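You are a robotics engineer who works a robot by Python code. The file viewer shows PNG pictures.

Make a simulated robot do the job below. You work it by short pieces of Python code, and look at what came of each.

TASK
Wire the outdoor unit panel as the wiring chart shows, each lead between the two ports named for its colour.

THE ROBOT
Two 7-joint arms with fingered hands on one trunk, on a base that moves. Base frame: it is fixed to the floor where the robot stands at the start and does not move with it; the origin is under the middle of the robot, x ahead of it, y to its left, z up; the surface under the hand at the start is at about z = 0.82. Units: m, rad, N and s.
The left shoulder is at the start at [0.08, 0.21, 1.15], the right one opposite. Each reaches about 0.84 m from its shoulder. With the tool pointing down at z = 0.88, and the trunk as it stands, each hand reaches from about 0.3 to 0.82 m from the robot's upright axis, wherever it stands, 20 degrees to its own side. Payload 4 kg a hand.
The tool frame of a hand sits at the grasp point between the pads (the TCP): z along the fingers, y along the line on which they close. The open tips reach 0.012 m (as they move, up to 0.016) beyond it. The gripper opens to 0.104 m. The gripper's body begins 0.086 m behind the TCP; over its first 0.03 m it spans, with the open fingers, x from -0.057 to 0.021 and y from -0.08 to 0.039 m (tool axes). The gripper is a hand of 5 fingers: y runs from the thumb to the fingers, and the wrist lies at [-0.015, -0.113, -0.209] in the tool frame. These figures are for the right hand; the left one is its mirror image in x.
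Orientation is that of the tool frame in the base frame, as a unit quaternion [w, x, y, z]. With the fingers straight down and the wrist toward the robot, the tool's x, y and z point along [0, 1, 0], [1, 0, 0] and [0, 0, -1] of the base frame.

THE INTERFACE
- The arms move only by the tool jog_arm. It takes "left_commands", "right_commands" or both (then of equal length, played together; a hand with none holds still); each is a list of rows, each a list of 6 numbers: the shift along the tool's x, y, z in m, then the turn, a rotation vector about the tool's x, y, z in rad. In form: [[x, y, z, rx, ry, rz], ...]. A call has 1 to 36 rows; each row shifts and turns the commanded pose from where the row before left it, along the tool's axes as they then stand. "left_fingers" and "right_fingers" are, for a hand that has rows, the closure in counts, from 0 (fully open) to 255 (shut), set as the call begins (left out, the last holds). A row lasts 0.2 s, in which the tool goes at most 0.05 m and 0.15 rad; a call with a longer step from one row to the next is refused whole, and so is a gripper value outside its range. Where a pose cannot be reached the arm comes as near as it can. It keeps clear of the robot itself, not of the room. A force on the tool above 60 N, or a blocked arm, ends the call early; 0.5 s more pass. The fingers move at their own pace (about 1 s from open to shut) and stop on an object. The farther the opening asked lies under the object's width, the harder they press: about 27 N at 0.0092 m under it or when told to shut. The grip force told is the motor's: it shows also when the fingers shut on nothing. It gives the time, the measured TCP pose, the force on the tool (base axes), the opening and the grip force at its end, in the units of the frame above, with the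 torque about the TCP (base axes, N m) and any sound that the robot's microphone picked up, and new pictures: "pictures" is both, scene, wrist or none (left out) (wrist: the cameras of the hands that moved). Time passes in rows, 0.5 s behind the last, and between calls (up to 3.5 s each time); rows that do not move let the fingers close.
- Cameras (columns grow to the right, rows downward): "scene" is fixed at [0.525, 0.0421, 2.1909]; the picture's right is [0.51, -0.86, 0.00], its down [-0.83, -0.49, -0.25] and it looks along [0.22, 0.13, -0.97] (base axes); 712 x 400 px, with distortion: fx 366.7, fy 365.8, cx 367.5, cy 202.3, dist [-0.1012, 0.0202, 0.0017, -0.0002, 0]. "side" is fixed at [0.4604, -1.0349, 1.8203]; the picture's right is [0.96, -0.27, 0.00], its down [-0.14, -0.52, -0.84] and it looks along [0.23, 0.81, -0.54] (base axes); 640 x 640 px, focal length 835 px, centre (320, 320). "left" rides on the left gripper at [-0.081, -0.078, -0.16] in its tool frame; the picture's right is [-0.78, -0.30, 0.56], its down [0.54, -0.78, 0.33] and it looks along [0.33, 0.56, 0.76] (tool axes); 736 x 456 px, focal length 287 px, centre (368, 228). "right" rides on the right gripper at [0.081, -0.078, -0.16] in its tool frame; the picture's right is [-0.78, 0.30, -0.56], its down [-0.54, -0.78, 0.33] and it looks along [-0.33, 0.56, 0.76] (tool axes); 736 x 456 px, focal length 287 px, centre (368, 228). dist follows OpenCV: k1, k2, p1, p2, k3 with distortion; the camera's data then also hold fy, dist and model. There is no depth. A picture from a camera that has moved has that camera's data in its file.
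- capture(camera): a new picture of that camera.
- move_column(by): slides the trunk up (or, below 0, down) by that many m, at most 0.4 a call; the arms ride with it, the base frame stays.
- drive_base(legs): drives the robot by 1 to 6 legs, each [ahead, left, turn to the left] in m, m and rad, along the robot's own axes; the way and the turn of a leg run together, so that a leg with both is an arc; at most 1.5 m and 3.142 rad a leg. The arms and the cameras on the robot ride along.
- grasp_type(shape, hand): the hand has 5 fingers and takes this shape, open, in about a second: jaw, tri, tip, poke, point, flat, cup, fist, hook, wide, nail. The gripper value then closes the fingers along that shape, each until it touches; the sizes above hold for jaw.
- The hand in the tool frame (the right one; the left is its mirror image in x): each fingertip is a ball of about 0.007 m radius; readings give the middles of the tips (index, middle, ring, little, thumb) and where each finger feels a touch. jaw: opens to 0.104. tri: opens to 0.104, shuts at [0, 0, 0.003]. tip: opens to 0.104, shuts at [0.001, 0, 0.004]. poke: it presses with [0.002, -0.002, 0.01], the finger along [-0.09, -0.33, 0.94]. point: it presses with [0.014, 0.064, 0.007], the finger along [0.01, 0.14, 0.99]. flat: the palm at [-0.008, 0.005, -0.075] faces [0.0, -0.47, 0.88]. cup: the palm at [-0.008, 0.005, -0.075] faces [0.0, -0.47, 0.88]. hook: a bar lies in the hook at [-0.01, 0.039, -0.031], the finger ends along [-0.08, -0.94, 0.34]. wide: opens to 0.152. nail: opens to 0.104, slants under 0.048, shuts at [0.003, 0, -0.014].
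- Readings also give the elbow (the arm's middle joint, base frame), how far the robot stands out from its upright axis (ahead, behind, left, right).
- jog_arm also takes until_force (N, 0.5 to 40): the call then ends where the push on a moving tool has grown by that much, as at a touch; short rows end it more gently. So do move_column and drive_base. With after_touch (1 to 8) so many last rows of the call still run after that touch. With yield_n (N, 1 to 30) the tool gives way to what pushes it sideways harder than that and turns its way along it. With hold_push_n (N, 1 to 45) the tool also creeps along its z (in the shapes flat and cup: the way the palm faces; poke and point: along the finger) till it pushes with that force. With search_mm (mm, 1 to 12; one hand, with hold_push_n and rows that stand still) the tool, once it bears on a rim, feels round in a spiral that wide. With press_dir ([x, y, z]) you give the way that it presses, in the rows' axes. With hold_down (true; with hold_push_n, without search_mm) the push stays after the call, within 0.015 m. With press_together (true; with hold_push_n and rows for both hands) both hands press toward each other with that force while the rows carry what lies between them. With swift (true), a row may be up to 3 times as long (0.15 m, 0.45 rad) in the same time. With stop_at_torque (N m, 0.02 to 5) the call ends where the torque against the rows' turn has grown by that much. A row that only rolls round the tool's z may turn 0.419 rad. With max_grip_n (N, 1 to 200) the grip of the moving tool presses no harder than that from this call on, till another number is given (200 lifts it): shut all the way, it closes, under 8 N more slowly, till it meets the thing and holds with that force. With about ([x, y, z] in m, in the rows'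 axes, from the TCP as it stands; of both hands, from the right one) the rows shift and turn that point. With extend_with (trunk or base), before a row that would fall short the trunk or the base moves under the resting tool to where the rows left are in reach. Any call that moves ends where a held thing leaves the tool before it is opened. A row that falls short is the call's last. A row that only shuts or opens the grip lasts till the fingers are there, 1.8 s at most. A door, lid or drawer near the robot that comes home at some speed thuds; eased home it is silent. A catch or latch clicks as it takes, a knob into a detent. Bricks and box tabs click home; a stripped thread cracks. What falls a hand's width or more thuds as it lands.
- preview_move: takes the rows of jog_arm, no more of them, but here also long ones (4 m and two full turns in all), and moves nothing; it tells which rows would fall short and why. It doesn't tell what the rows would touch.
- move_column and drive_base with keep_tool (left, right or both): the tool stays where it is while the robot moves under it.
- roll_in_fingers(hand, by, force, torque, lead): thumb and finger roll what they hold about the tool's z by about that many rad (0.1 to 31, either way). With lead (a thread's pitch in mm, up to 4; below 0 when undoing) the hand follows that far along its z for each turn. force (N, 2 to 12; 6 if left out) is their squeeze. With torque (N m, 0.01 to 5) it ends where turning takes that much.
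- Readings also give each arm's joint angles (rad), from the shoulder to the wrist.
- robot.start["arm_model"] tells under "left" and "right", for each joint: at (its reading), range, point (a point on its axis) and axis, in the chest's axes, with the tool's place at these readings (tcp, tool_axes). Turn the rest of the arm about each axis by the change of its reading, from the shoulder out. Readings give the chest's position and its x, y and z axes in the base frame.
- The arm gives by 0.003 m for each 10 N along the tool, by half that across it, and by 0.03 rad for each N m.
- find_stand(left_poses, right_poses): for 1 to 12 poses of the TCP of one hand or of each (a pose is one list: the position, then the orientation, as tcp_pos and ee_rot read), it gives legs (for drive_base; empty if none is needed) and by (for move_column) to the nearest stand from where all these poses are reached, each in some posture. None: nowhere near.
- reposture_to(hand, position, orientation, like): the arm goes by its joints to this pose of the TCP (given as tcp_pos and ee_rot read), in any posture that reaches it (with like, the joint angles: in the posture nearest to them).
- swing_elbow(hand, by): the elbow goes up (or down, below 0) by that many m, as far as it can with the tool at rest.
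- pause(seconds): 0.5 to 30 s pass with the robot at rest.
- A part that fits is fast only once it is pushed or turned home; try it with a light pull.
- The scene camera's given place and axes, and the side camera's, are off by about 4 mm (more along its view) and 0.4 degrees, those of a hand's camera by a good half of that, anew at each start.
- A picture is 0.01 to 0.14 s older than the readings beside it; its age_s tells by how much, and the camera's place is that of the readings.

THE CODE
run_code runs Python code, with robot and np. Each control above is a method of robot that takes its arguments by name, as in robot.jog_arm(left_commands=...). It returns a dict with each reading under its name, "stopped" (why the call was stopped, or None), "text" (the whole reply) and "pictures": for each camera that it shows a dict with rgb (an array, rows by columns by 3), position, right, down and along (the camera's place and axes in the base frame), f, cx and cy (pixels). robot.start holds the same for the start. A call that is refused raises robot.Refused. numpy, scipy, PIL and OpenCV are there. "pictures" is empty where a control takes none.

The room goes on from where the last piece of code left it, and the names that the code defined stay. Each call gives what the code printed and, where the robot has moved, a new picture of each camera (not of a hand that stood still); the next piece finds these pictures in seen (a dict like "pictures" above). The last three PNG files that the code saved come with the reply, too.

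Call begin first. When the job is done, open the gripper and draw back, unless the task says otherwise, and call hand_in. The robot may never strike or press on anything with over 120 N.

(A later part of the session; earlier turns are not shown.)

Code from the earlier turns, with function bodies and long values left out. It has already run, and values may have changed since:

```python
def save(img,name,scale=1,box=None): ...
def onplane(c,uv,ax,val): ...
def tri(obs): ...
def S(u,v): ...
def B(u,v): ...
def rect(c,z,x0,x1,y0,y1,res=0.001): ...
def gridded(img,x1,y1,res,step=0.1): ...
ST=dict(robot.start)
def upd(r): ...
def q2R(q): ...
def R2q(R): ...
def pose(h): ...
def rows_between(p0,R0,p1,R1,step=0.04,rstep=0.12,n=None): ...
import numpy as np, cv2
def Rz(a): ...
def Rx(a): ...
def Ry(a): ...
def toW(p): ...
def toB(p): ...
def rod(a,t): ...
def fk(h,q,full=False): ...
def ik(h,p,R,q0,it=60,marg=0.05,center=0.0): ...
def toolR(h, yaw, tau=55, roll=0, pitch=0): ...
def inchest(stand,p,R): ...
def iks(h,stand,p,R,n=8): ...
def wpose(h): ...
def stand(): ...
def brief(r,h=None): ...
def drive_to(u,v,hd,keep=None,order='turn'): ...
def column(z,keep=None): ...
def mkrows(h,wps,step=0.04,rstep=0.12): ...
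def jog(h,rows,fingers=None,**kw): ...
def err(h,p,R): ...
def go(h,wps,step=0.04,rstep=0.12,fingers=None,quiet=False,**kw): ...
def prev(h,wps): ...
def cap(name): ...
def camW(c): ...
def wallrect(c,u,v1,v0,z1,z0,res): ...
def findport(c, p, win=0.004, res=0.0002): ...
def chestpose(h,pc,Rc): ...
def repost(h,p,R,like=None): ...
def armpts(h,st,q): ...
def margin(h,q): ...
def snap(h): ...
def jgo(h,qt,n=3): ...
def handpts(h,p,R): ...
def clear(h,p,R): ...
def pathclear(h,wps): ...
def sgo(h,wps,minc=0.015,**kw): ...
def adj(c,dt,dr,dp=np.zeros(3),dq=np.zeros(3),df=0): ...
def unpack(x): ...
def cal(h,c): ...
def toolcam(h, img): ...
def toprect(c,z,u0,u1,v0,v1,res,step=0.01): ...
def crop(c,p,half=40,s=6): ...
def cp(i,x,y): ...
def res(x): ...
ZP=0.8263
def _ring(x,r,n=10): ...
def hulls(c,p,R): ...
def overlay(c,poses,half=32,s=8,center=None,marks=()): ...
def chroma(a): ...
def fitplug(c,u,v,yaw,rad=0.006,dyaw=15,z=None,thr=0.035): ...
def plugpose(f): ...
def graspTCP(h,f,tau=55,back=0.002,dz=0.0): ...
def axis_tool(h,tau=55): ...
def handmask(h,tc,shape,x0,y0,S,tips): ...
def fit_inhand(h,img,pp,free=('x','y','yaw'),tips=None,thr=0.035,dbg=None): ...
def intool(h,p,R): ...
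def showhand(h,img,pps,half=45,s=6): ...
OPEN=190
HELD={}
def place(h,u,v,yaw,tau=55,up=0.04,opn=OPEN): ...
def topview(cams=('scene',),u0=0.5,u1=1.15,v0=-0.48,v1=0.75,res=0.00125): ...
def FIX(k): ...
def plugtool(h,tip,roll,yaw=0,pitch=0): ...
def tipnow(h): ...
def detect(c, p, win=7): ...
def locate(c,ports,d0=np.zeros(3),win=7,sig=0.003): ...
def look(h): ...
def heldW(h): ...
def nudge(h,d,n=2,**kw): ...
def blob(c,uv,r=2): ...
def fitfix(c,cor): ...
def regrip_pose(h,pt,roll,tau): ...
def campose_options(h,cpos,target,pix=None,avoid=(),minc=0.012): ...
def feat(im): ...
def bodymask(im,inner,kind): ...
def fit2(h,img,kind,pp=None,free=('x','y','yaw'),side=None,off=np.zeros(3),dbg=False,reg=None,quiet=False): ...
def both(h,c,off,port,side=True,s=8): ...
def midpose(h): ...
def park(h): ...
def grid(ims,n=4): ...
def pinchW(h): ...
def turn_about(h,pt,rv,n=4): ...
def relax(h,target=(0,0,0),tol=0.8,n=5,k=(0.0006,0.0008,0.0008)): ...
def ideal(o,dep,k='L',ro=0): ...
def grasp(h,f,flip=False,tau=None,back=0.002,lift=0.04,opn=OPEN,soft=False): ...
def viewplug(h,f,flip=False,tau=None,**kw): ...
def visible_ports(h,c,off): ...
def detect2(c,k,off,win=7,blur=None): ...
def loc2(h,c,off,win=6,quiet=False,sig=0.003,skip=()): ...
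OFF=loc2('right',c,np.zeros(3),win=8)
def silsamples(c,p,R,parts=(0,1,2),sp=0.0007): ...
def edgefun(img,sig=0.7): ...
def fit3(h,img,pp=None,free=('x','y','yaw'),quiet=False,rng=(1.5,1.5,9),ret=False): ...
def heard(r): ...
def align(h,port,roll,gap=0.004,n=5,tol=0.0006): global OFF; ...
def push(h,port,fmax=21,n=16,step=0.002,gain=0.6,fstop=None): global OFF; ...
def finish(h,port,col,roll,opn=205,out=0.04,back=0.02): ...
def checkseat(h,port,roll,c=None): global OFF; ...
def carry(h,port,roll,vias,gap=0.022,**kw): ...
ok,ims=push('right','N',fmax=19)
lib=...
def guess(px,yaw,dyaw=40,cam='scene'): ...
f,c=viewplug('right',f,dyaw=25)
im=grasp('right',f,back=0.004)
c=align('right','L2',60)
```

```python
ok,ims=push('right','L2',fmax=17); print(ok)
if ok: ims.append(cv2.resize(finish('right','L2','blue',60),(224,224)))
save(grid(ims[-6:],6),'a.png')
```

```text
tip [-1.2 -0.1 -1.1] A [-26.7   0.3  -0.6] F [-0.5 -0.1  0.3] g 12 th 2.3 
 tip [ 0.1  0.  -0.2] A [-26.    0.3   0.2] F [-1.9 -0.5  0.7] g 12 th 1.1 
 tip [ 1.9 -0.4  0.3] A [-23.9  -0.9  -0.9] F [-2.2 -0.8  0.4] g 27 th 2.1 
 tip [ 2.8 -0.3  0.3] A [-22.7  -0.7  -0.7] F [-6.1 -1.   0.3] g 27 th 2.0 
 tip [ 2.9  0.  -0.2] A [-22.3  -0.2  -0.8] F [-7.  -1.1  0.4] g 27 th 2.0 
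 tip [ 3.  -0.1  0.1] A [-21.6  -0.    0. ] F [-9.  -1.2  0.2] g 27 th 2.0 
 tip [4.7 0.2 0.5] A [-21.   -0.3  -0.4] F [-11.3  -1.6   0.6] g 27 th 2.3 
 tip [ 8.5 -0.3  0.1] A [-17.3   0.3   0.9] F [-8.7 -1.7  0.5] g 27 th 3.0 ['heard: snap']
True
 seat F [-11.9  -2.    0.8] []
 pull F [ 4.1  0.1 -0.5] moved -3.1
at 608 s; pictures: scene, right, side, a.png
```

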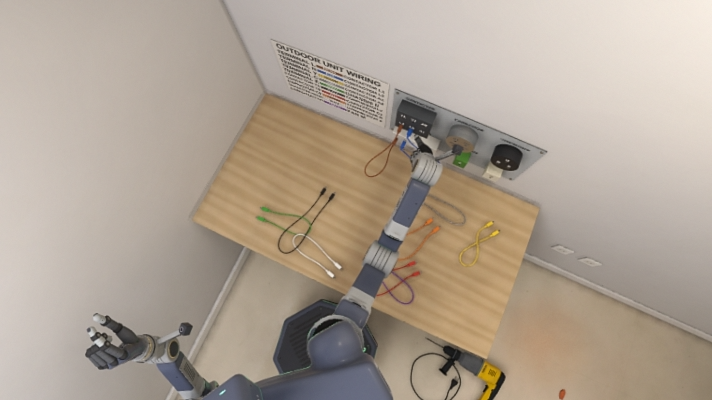

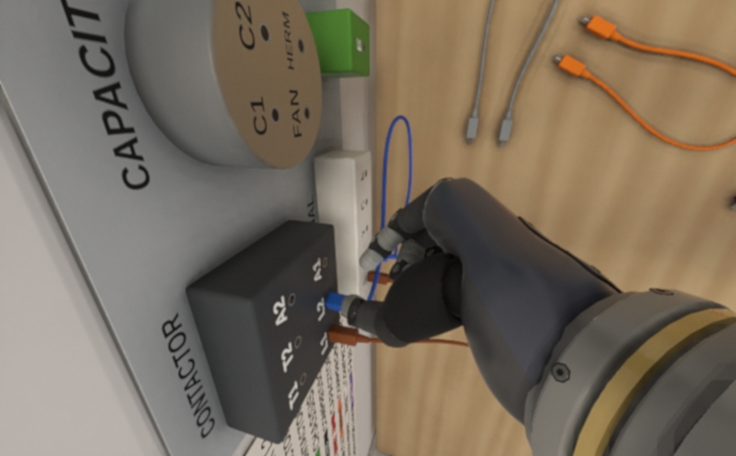

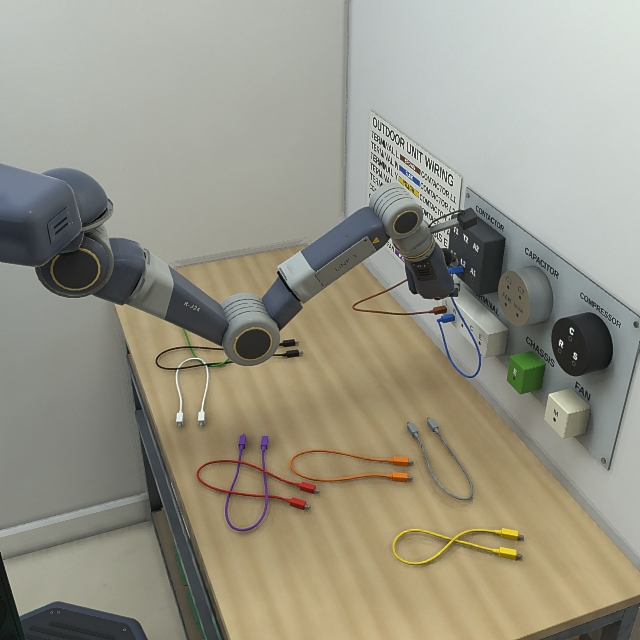

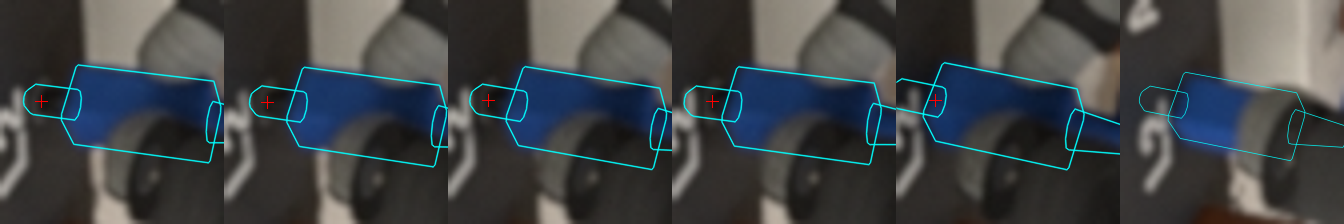

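```python
sgo('right',[((0.97,-0.02,1.12),None),((0.88,-0.06,1.02),toolR('right',0,15,60))],quiet=True,step=0.03)
c=look('right'); save(c['rgb'],'a.png',2,(0,0,460,456))
save(FIX('side')['rgb'],'b.png',3.5,(340,200,560,420))
```

```text
at 611 s; pictures: scene, right, side, a.png, b.png
```

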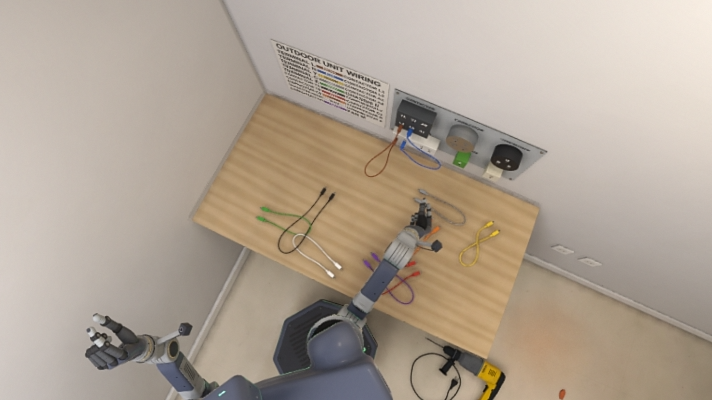

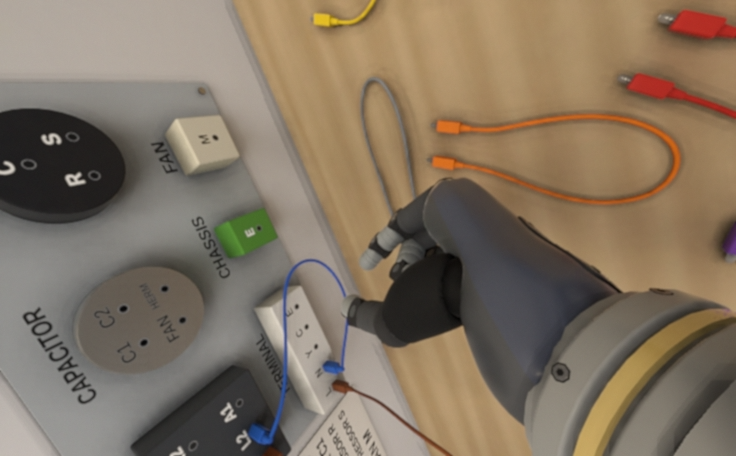

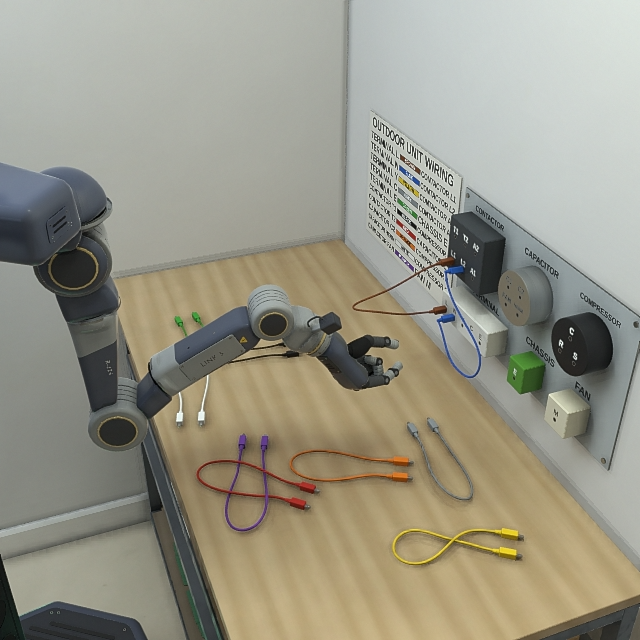

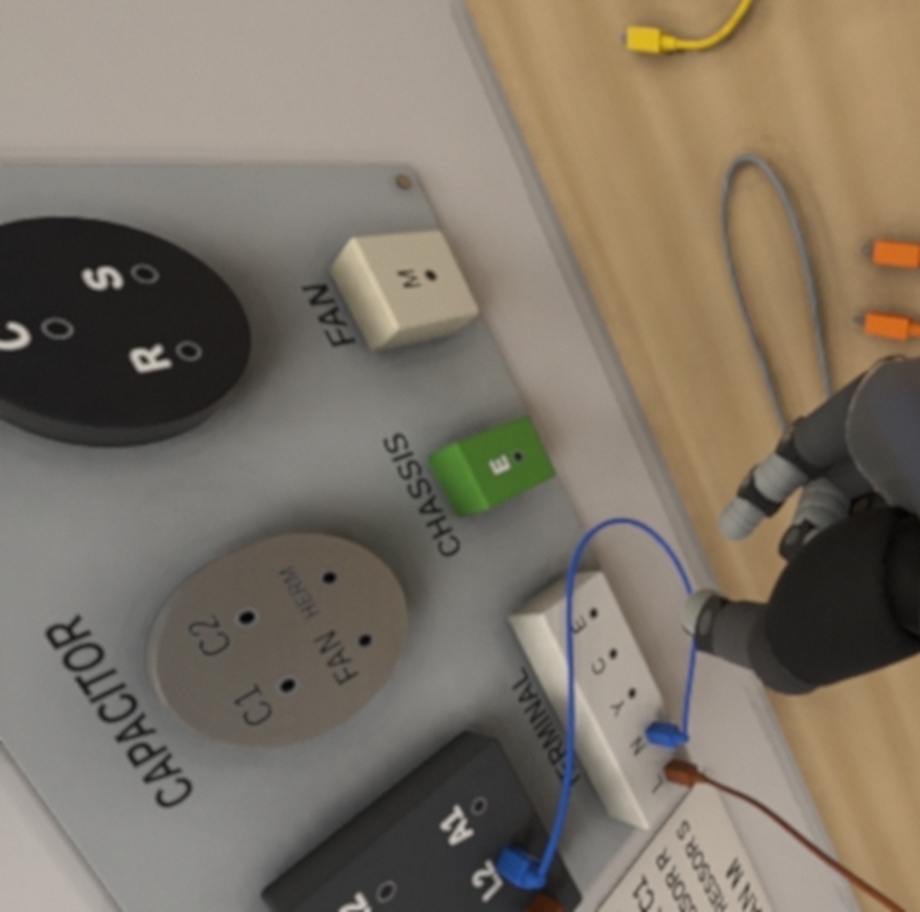

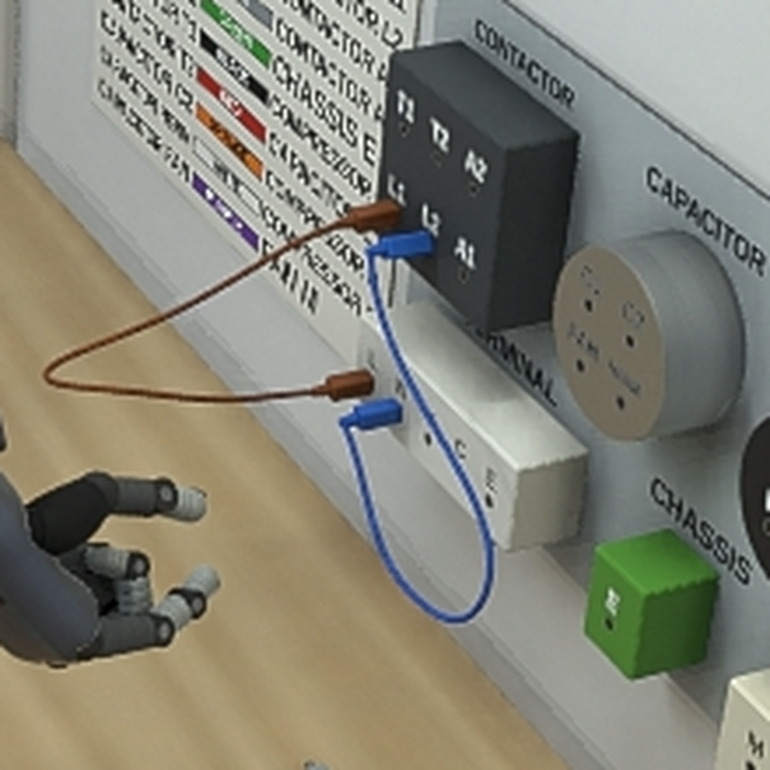

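```python
Rs=toolR('right',0,45,90)
sgo('right',[((1.0,-0.09,0.95),Rs),((1.066,-0.075,0.945),Rs)],quiet=True,step=0.02,fingers=238,minc=0.008)
r=go('right',[((1.066,-0.005,0.945),Rs),((1.04,0.02,0.945),Rs),((0.99,0.05,0.945),Rs),((0.97,0.10,0.945),Rs)],step=0.005,until_force=5)
save(FIX('side')['rgb'],'b.png',2.5,(320,200,560,420))
go('right',[((0.95,0.05,0.945),Rs),((0.88,-0.04,0.98),Rs)],step=0.01,quiet=True)
upd(robot.pause(seconds=2))
```

```text
t=624 stopped=None | r p=[0.9706 0.1003 0.9437] F=[-0.1 -0.2  0.1] w=0.0071 g=0.1
at 631 s; pictures: scene, right, side, b.png
```

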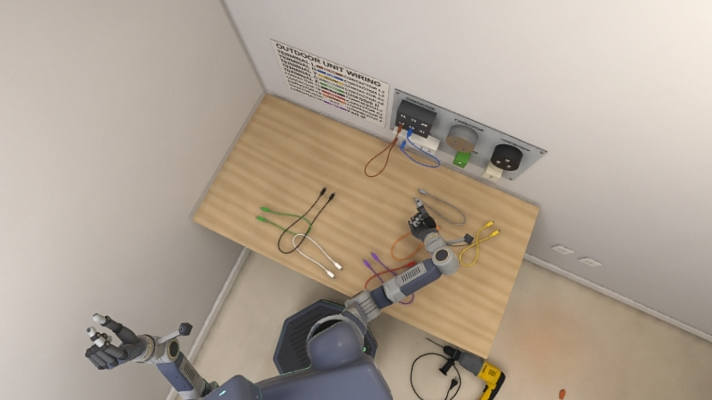

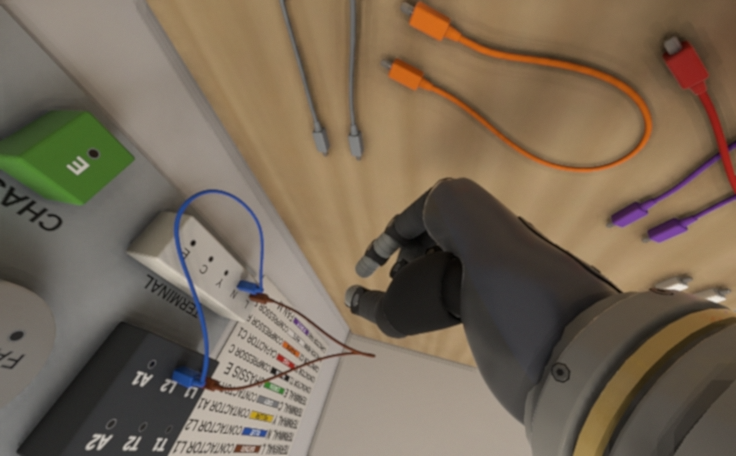

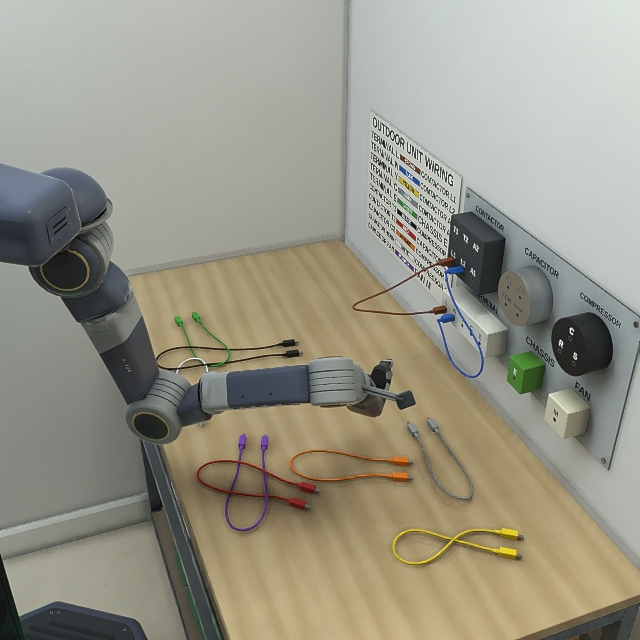

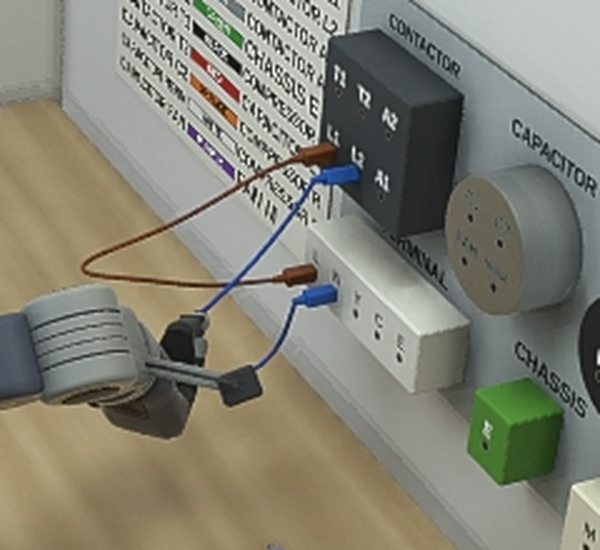

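```python
sgo('right',[((0.80,-0.02,1.12),toolR('right',20,45,45))],quiet=True,fingers=OPEN)
park('right')
drive_to(0.185,-0.04,-55)
f=guess((489,224),-30,25); f2=guess((495,233),-30,25)
sgo('left',[midpose('left')],quiet=True)
column(1.24)
sgo('left',[((0.85,-0.28,0.98),toolR('left',-30,45))],quiet=True)
f,c=viewplug('left',f); print(ST['left_joint angles'],toW(ST['left_elbow']))
f2=fitplug(c,*f2)
save(overlay(c,[plugpose(f),plugpose(f2)],60,5),'a.png')
```

```text
parked right [1.18, 0.37, -1.278, 2.33, 0.663, 0.611, -0.581] [0.383, 0.27, 0.323, 0.374]
stand [  0.185  -0.037 -54.288   1.273] None
guess (0.9669, -0.316, -37.5391)
guess (0.9438, -0.3494, -32.3947)
plug (0.9657, -0.3207, -34.8654)
[0.236, 0.576, -0.038, 1.073, -0.803, -1.089, 2.122] [ 0.5094 -0.0728  0.9751]
at 658 s; pictures: scene, right, left, side, a.png
```

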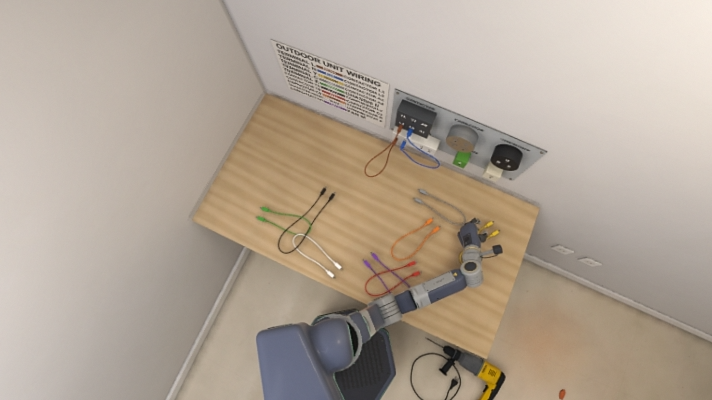

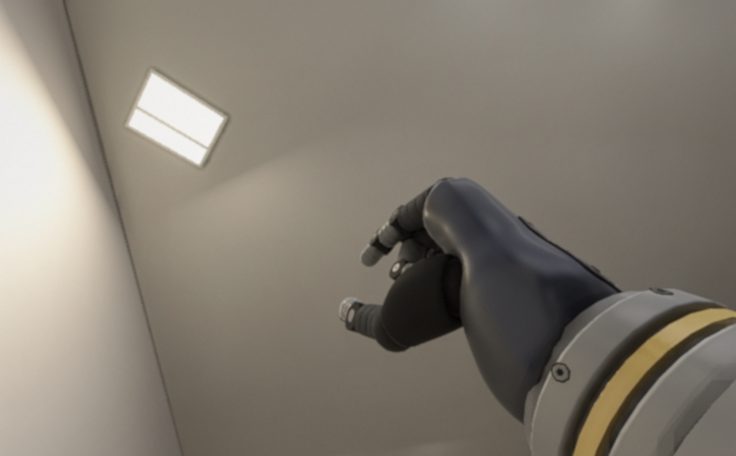

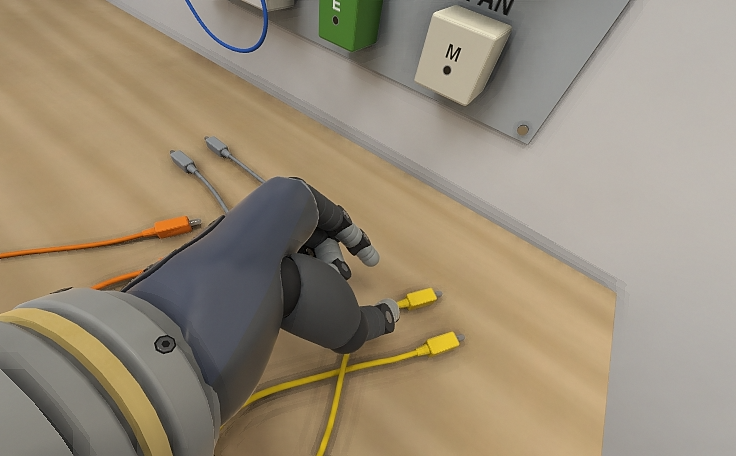

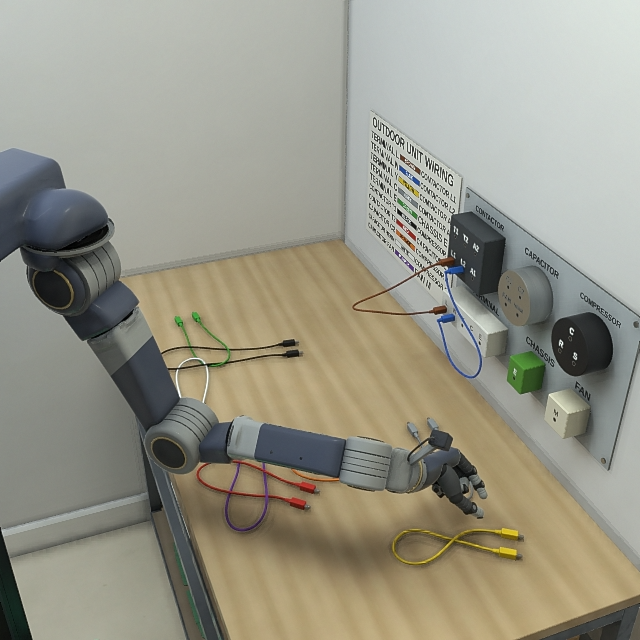

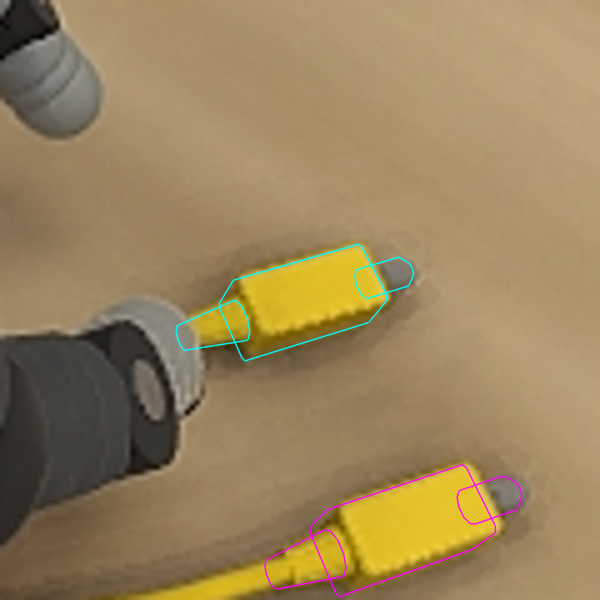

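```python
im=grasp('left',f,back=0.004)
c=carry('left','Y',35,[((0.93,-0.25,0.95),10,-15),((1.0,-0.10,0.957),35,0),((1.074,-0.075,0.957),35,0)],gap=0.012,until_force=6)
save(np.hstack([im,cv2.resize(both('left',c,OFF,'Y',False),(400,400))]),'a.png')
```

```text
touch dz -0.0005 [0.     0.     0.0005] [None, None, None, None, [0.0049, -0.0223, 0.0123]]
t=666 stopped=None | l p=[ 0.9611 -0.3165  0.8324] F=[-0.  -0.3  0.4] w=0.0088 g=12.3 left_touch: [[-0.0008, 0.0055, 0.0037], -, -, -, [-0.001, -0.0056, 0.0029]]
inhand fit {'x': 0.4, 'y': 0.3, 'yaw': -5.0}
t=668 stopped=None | l p=[ 0.9605 -0.3161  0.8728] F=[-0.4 -1.3  0.8] w=0.0089 g=12.6 left_touch: [[-0.0022, 0.0059, 0.0048], -, -, -, [-0.0011, -0.0066, 0.004]]
inhand fit {'x': 0.8, 'y': 0.0, 'yaw': 2.2}
Traceback (most recent call last):
  File "code74", line 3, in <module>
    c=carry('left','Y',35,[((0.93,-0.25,0.95),10,-15),((1.0,-0.10,0.957),35,0),((1.074,-0.075,0.957),35,0)],gap=0.012,until_force=6)
Exception: left hand would fall short: row 4 (row 4: joint 4 at its end (1 is at the shoulder); short by 0.017 m and 0.0 rad; another posture of the arm reaches the last pose; with extend_with the robot looks for a place from which the rows are in reach)
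at 668 s; pictures: scene, left, side
```

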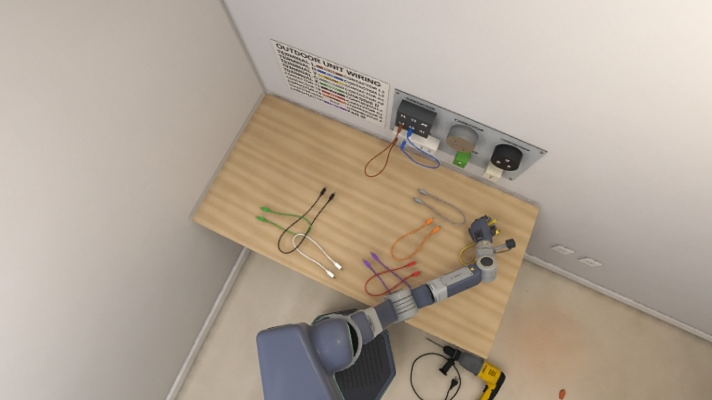

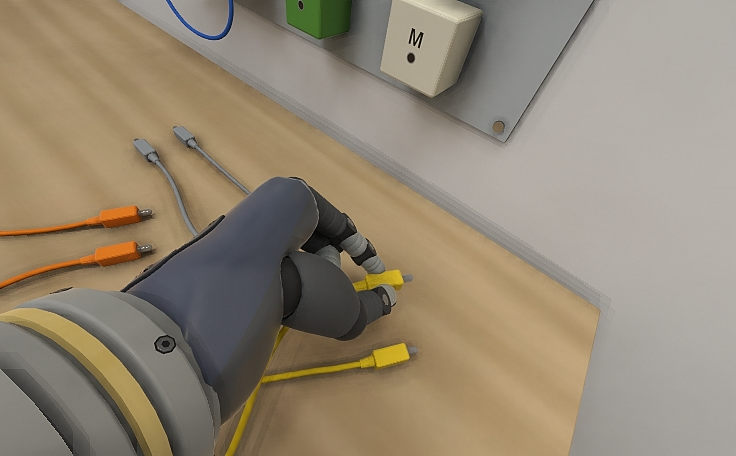

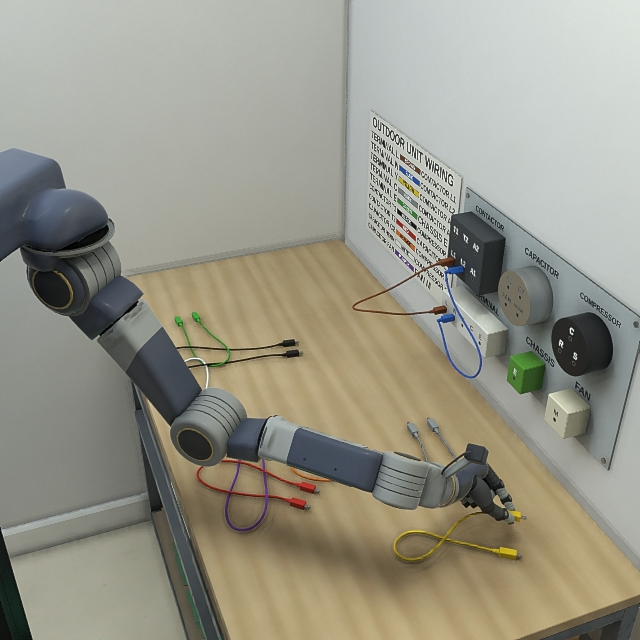

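```python
p,R=plugtool('left',(0.93,-0.25,0.95),10,-15); sgo('left',[(p,R)],step=0.015,quiet=True)
drive_to(0.195,-0.05,-68,keep='left'); column(1.2,keep='left'); print(toW(ST['left_elbow']))
c=carry('left','Y',25,[((1.0,-0.10,0.957),25,0),((1.072,-0.075,0.957),25,0)],gap=0.014,until_force=6)
save(np.hstack([im,cv2.resize(both('left',c,OFF,'Y',False),(400,400))]),'a.png')
```

```text
stand [  0.195  -0.05  -67.695   1.238] None
[ 0.5195 -0.154   0.9411]
t=691 stopped=None | l p=[1.043  0.0608 0.9599] F=[ 0.2 -0.7 -0.7] w=0.0097 g=12.5 left_touch: [[-0.0013, 0.0052, 0.0031], -, -, -, [-0.0007, -0.0078, 0.0035]]
 q [0.997, 0.723, 0.131, 1.03, -1.29, -1.143, 1.995] elbow [ 0.6  -0.08  0.97]
fit3 {'x': -0.3, 'y': -1.1, 'yaw': 4.1} score 1.35 n=53
at 692 s; pictures: scene, right, left, side, a.png
```

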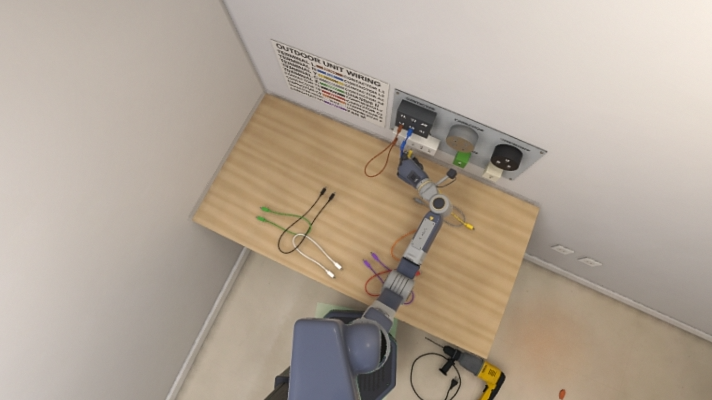

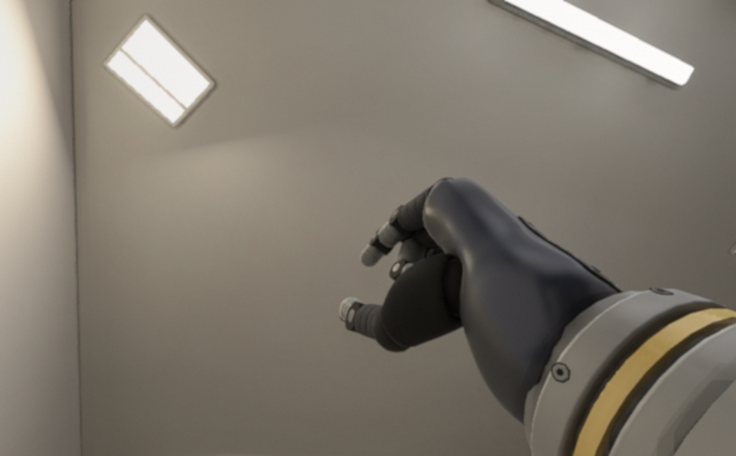

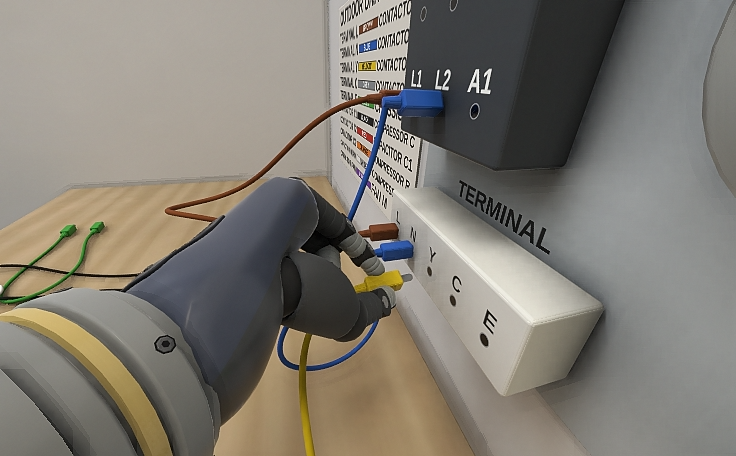

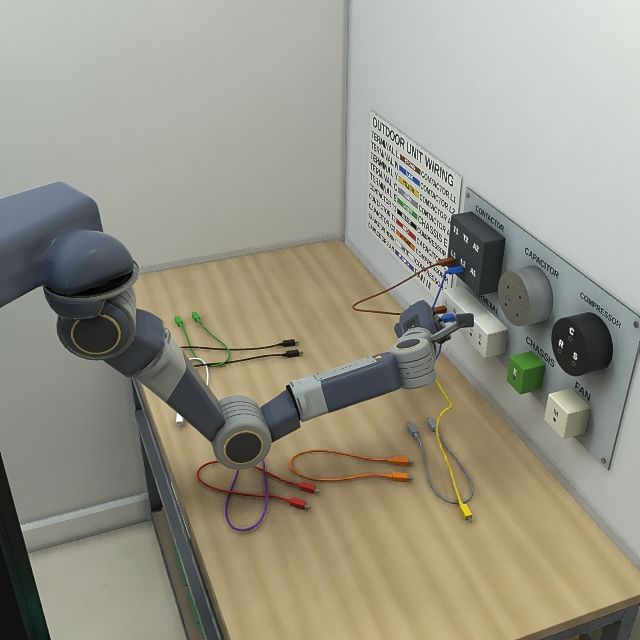

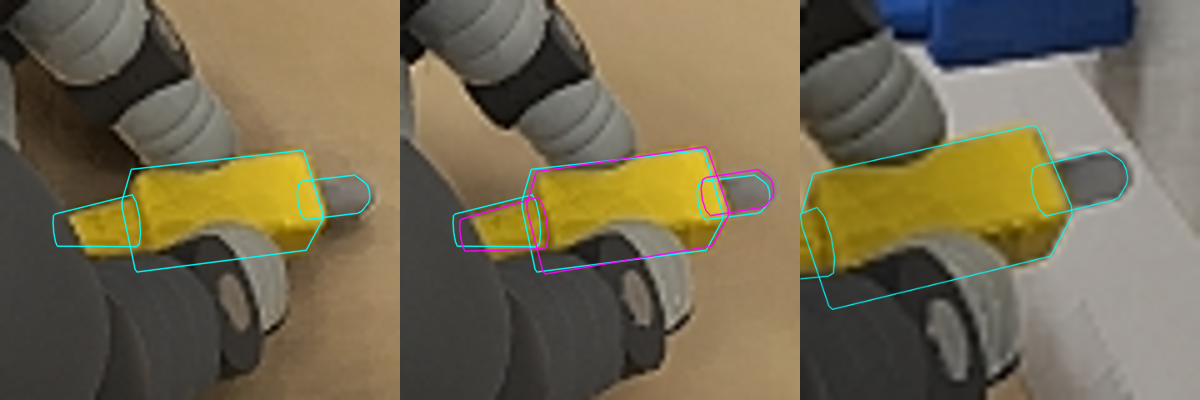

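```python
c=align('left','Y',25)
ok,ims=push('left','Y',fmax=17); print(ok)
if ok: ims.append(cv2.resize(finish('left','Y','yellow',25,opn=213),(224,224)))
save(grid(ims[-6:],6),'a.png')
```

```text
off [-0.4 -2.2 -0.2] rot [-0.1  -0.08 -0.02] A1:0.96/0.1 C:0.96/0.1 E:0.97/0.1 Y:0.94/0.1
 align [-14.6   0.   -2.3] ang 4.4
 align [-4.4 -0.4  0.2] ang 0.3
 tip [-3.1 -0.   0.8] A [-29.6  -0.2   0.7] F [-0.3 -0.  -0.4] g 13 th 0.8 
 tip [-1.2 -0.7  0.3] A [-27.7  -1.3  -0. ] F [ 0.  -0.2  0.2] g 13 th 0.8 
 tip [ 0.1 -0.1  0.2] A [-25.6   1.    0.7] F [-1.4  0.2 -0.3] g 12 th 1.9 
 tip [-0.2 -1.   1.8] A [-24.4   2.7   3.4] F [-0.1  1.3  2.6] g 27 th 7.2 
 tip [-0.5 -1.1  1.3] A [-24.1   3.3   3.2] F [-1.9  1.5  4.1] g 28 th 7.9 
 tip [ 0.3 -0.8  1.3] A [-22.9   3.3   3.1] F [-4.   2.7  4.9] g 27 th 7.9 
 tip [ 0.7 -1.   0.9] A [-22.6   3.3   2.8] F [-5.5  3.   5.5] g 27 th 9.4 
 tip [ 0.7 -1.3  1. ] A [-22.2   2.9   2.8] F [-7.9  4.1  7. ] g 26 th 9.4 
 tip [ 0.8 -2.1  0.7] A [-21.5   2.6   2.7] F [-10.7   5.9   8.3] g 27 th 9.4 
 tip [ 0.9 -1.1  0.4] A [-20.5   1.2   1.4] F [-13.5   5.7   9.3] g 27 th 9.6 
 tip [ 1.2 -0.1  0.7] A [-20.    1.2   1.2] F [-15.1   6.9  10.1] g 27 th 9.6 
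 tip [ 1.4 -0.1  0.6] A [-19.4   1.4   1.1] F [-16.6   6.2  10.5] g 27 th 10.9 
 tip [ 1.5 -0.3  0.7] A [-18.1   1.5   1.5] F [-18.9   6.3  10.2] g 27 th 12.8 
False
at 711 s; pictures: scene, right, left, side, a.png
```

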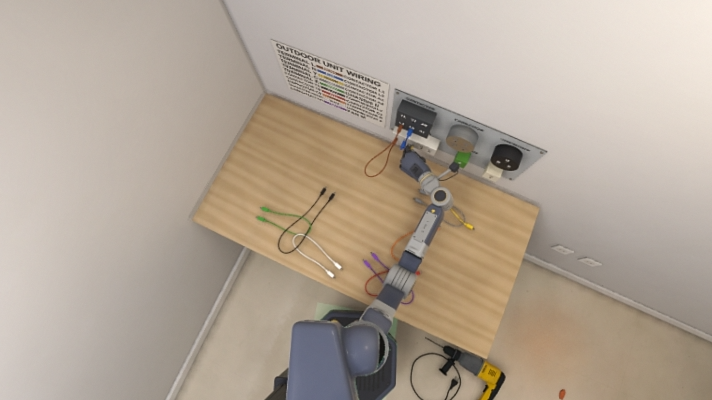

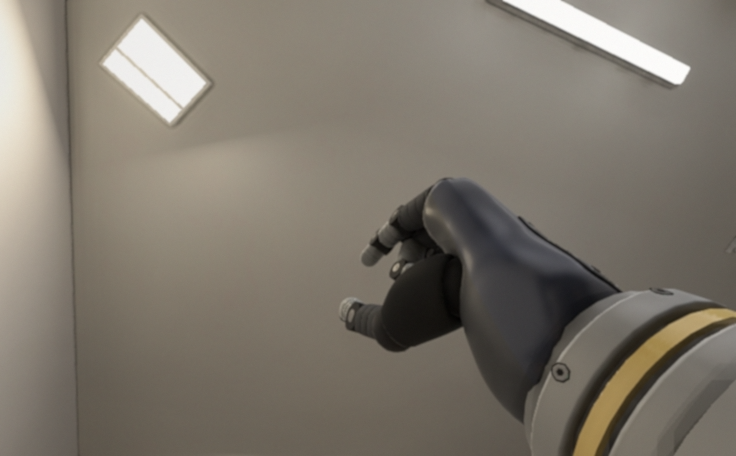

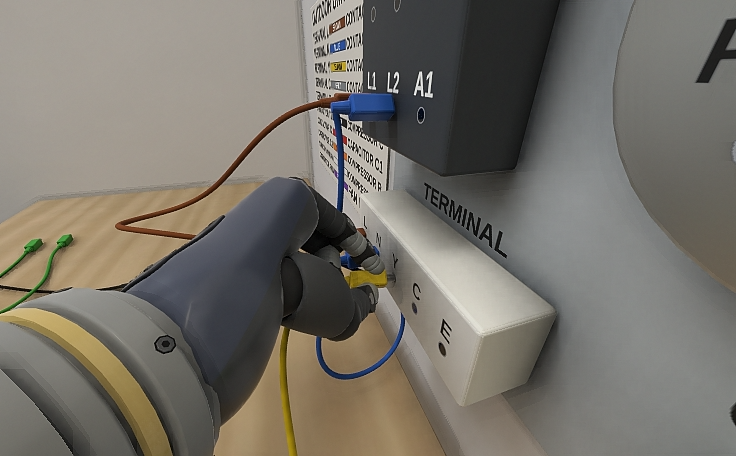

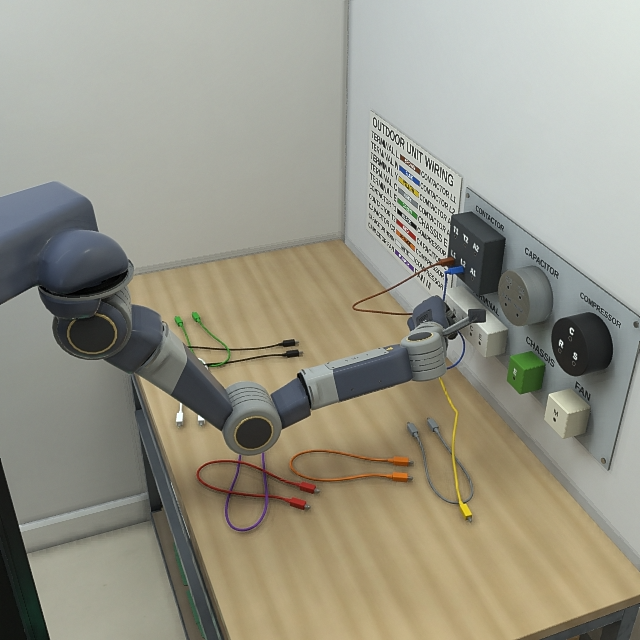

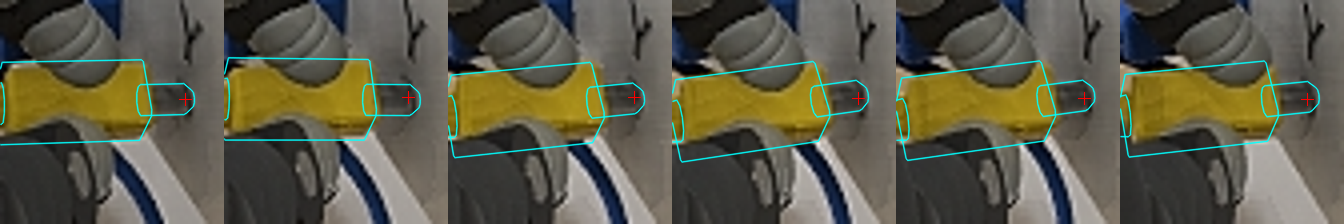

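```python
r=relax('left',(-1.5,0,0),tol=1.0,n=10,k=(0.0005,0.0006,0.0006)); brief(r,'left'); print(r['left_fingertips'])
c=look('left'); a=crop(c,wpose('left')[0],40,7)[0]
r=nudge('left',[-0.012,0,0],6); brief(r,'left'); print(r['left_fingertips'])
c=look('left'); b=crop(c,wpose('left')[0],40,7)[0]
save(np.hstack([a,b]),'a.png')
```

```text
t=718 stopped=None | l p=[1.0691 0.0618 0.9642] F=[-1.9 -0.5  0.2] w=0.0062 g=26.8 left_touch: [[-0.0022, 0.0075, 0.004], -, -, -, [0.0054, -0.0012, -0.0002]]
[[-0.0015, 0.0102, 0.0035], [0.0095, -0.0018, -0.0592], [0.0243, -0.0045, -0.0655], [0.0377, -0.0045, -0.0704], [0.0071, -0.0054, -0.0001]]
t=720 stopped=stopped in row 6 (left hand): the held thing left the tool; the commanded pose is now the measured one | l p=[1.0584 0.0618 0.9641] F=[-0.3 -0.4  0. ] w=0.0000 g=0.1 stopped in row 6 (left hand): the held thing left the tool; the commanded pose is now the measured one
[[-0.0036, -0.0071, 0.0005], [0.0087, -0.0041, -0.0471], [0.0255, -0.0068, -0.0562], [0.0359, -0.0079, -0.0623], [0.0073, 0.0047, -0.0027]]
at 721 s; pictures: scene, right, left, side, a.png
```

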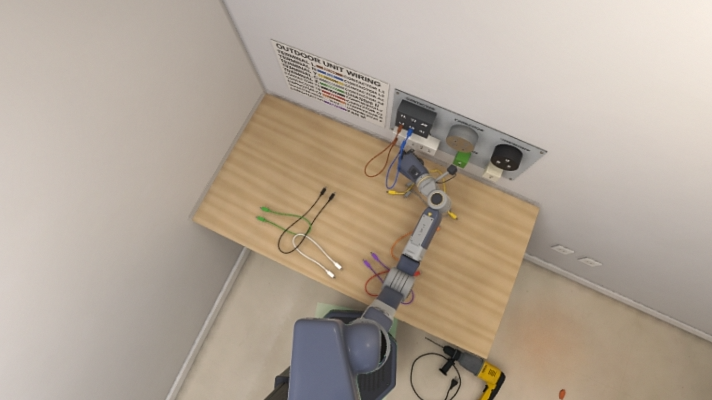

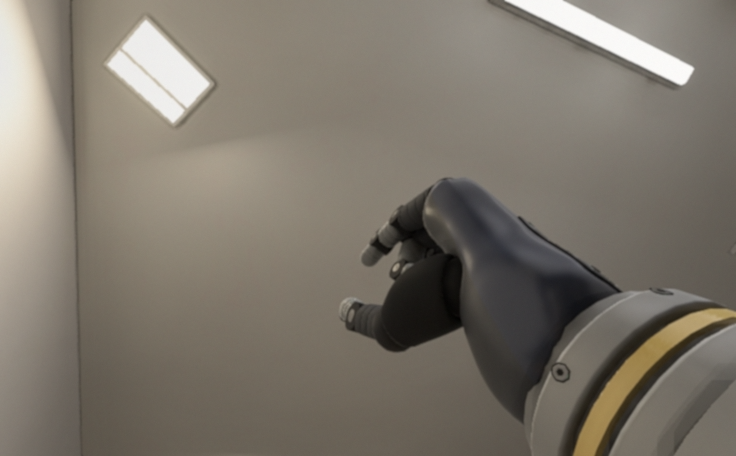

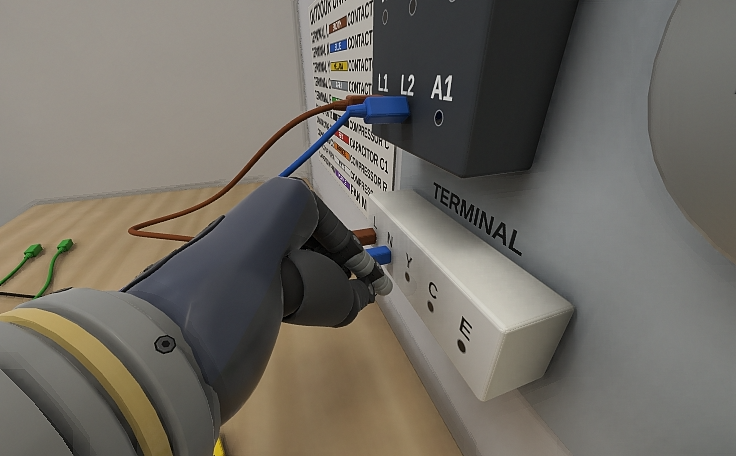

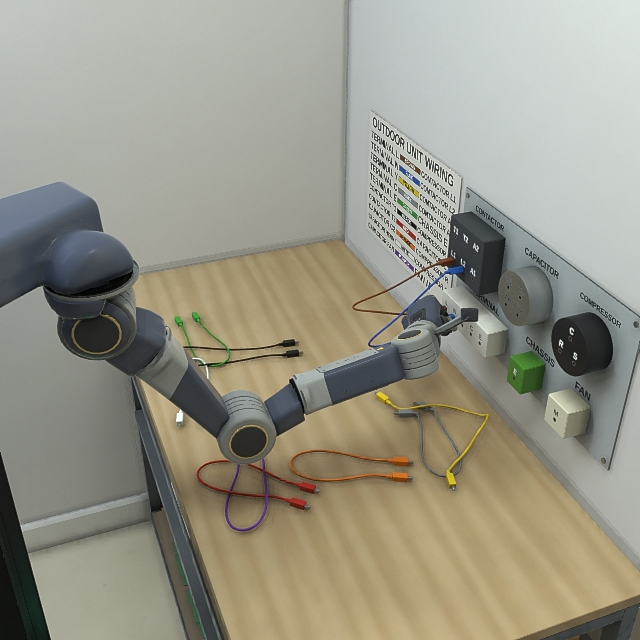

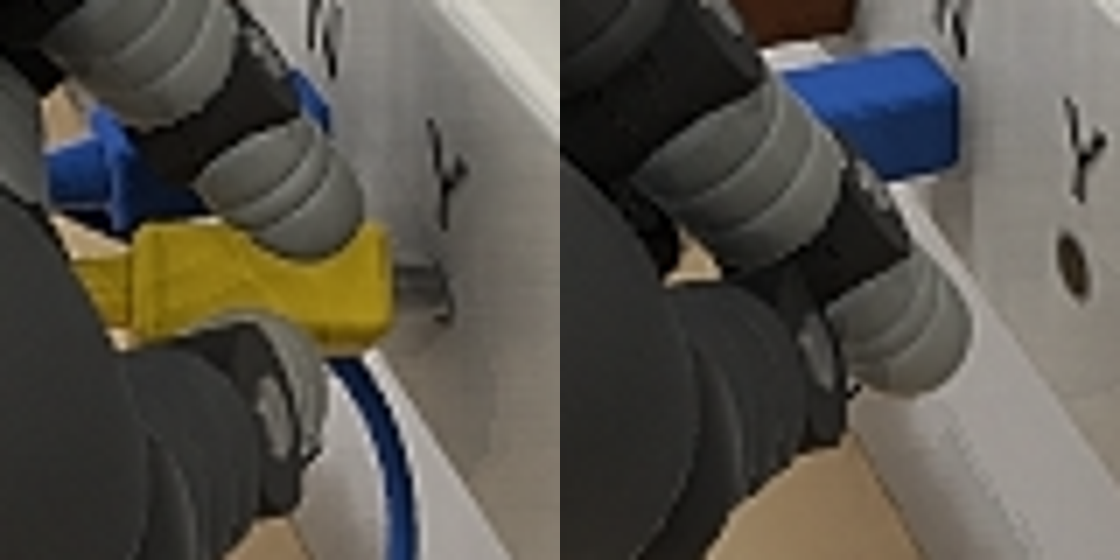

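```python
MISHAPS=['yellow plug slipped from left pinch at Y and fell ~14 cm onto the table (t=720)']
HELD.pop('left',None)
go('left',[((1.02,0.03,0.98),None)],step=0.01,fingers=OPEN,quiet=True)
sgo('left',[((0.90,-0.02,1.03),toolR('left',-30,45,0))],step=0.02,quiet=True)
column(1.25)
sgo('left',[((0.78,0.05,1.02),toolR('left',-50,50,0))],step=0.03,quiet=True)
c=look('left'); save(toprect(c,ZP,0.72,1.1,-0.32,0.18,0.0006,0.05),'a.png')
```

```text
LOW ELBOW [ 0.5313 -0.0817  0.9228]
at 731 s; pictures: scene, right, left, side, a.png
```

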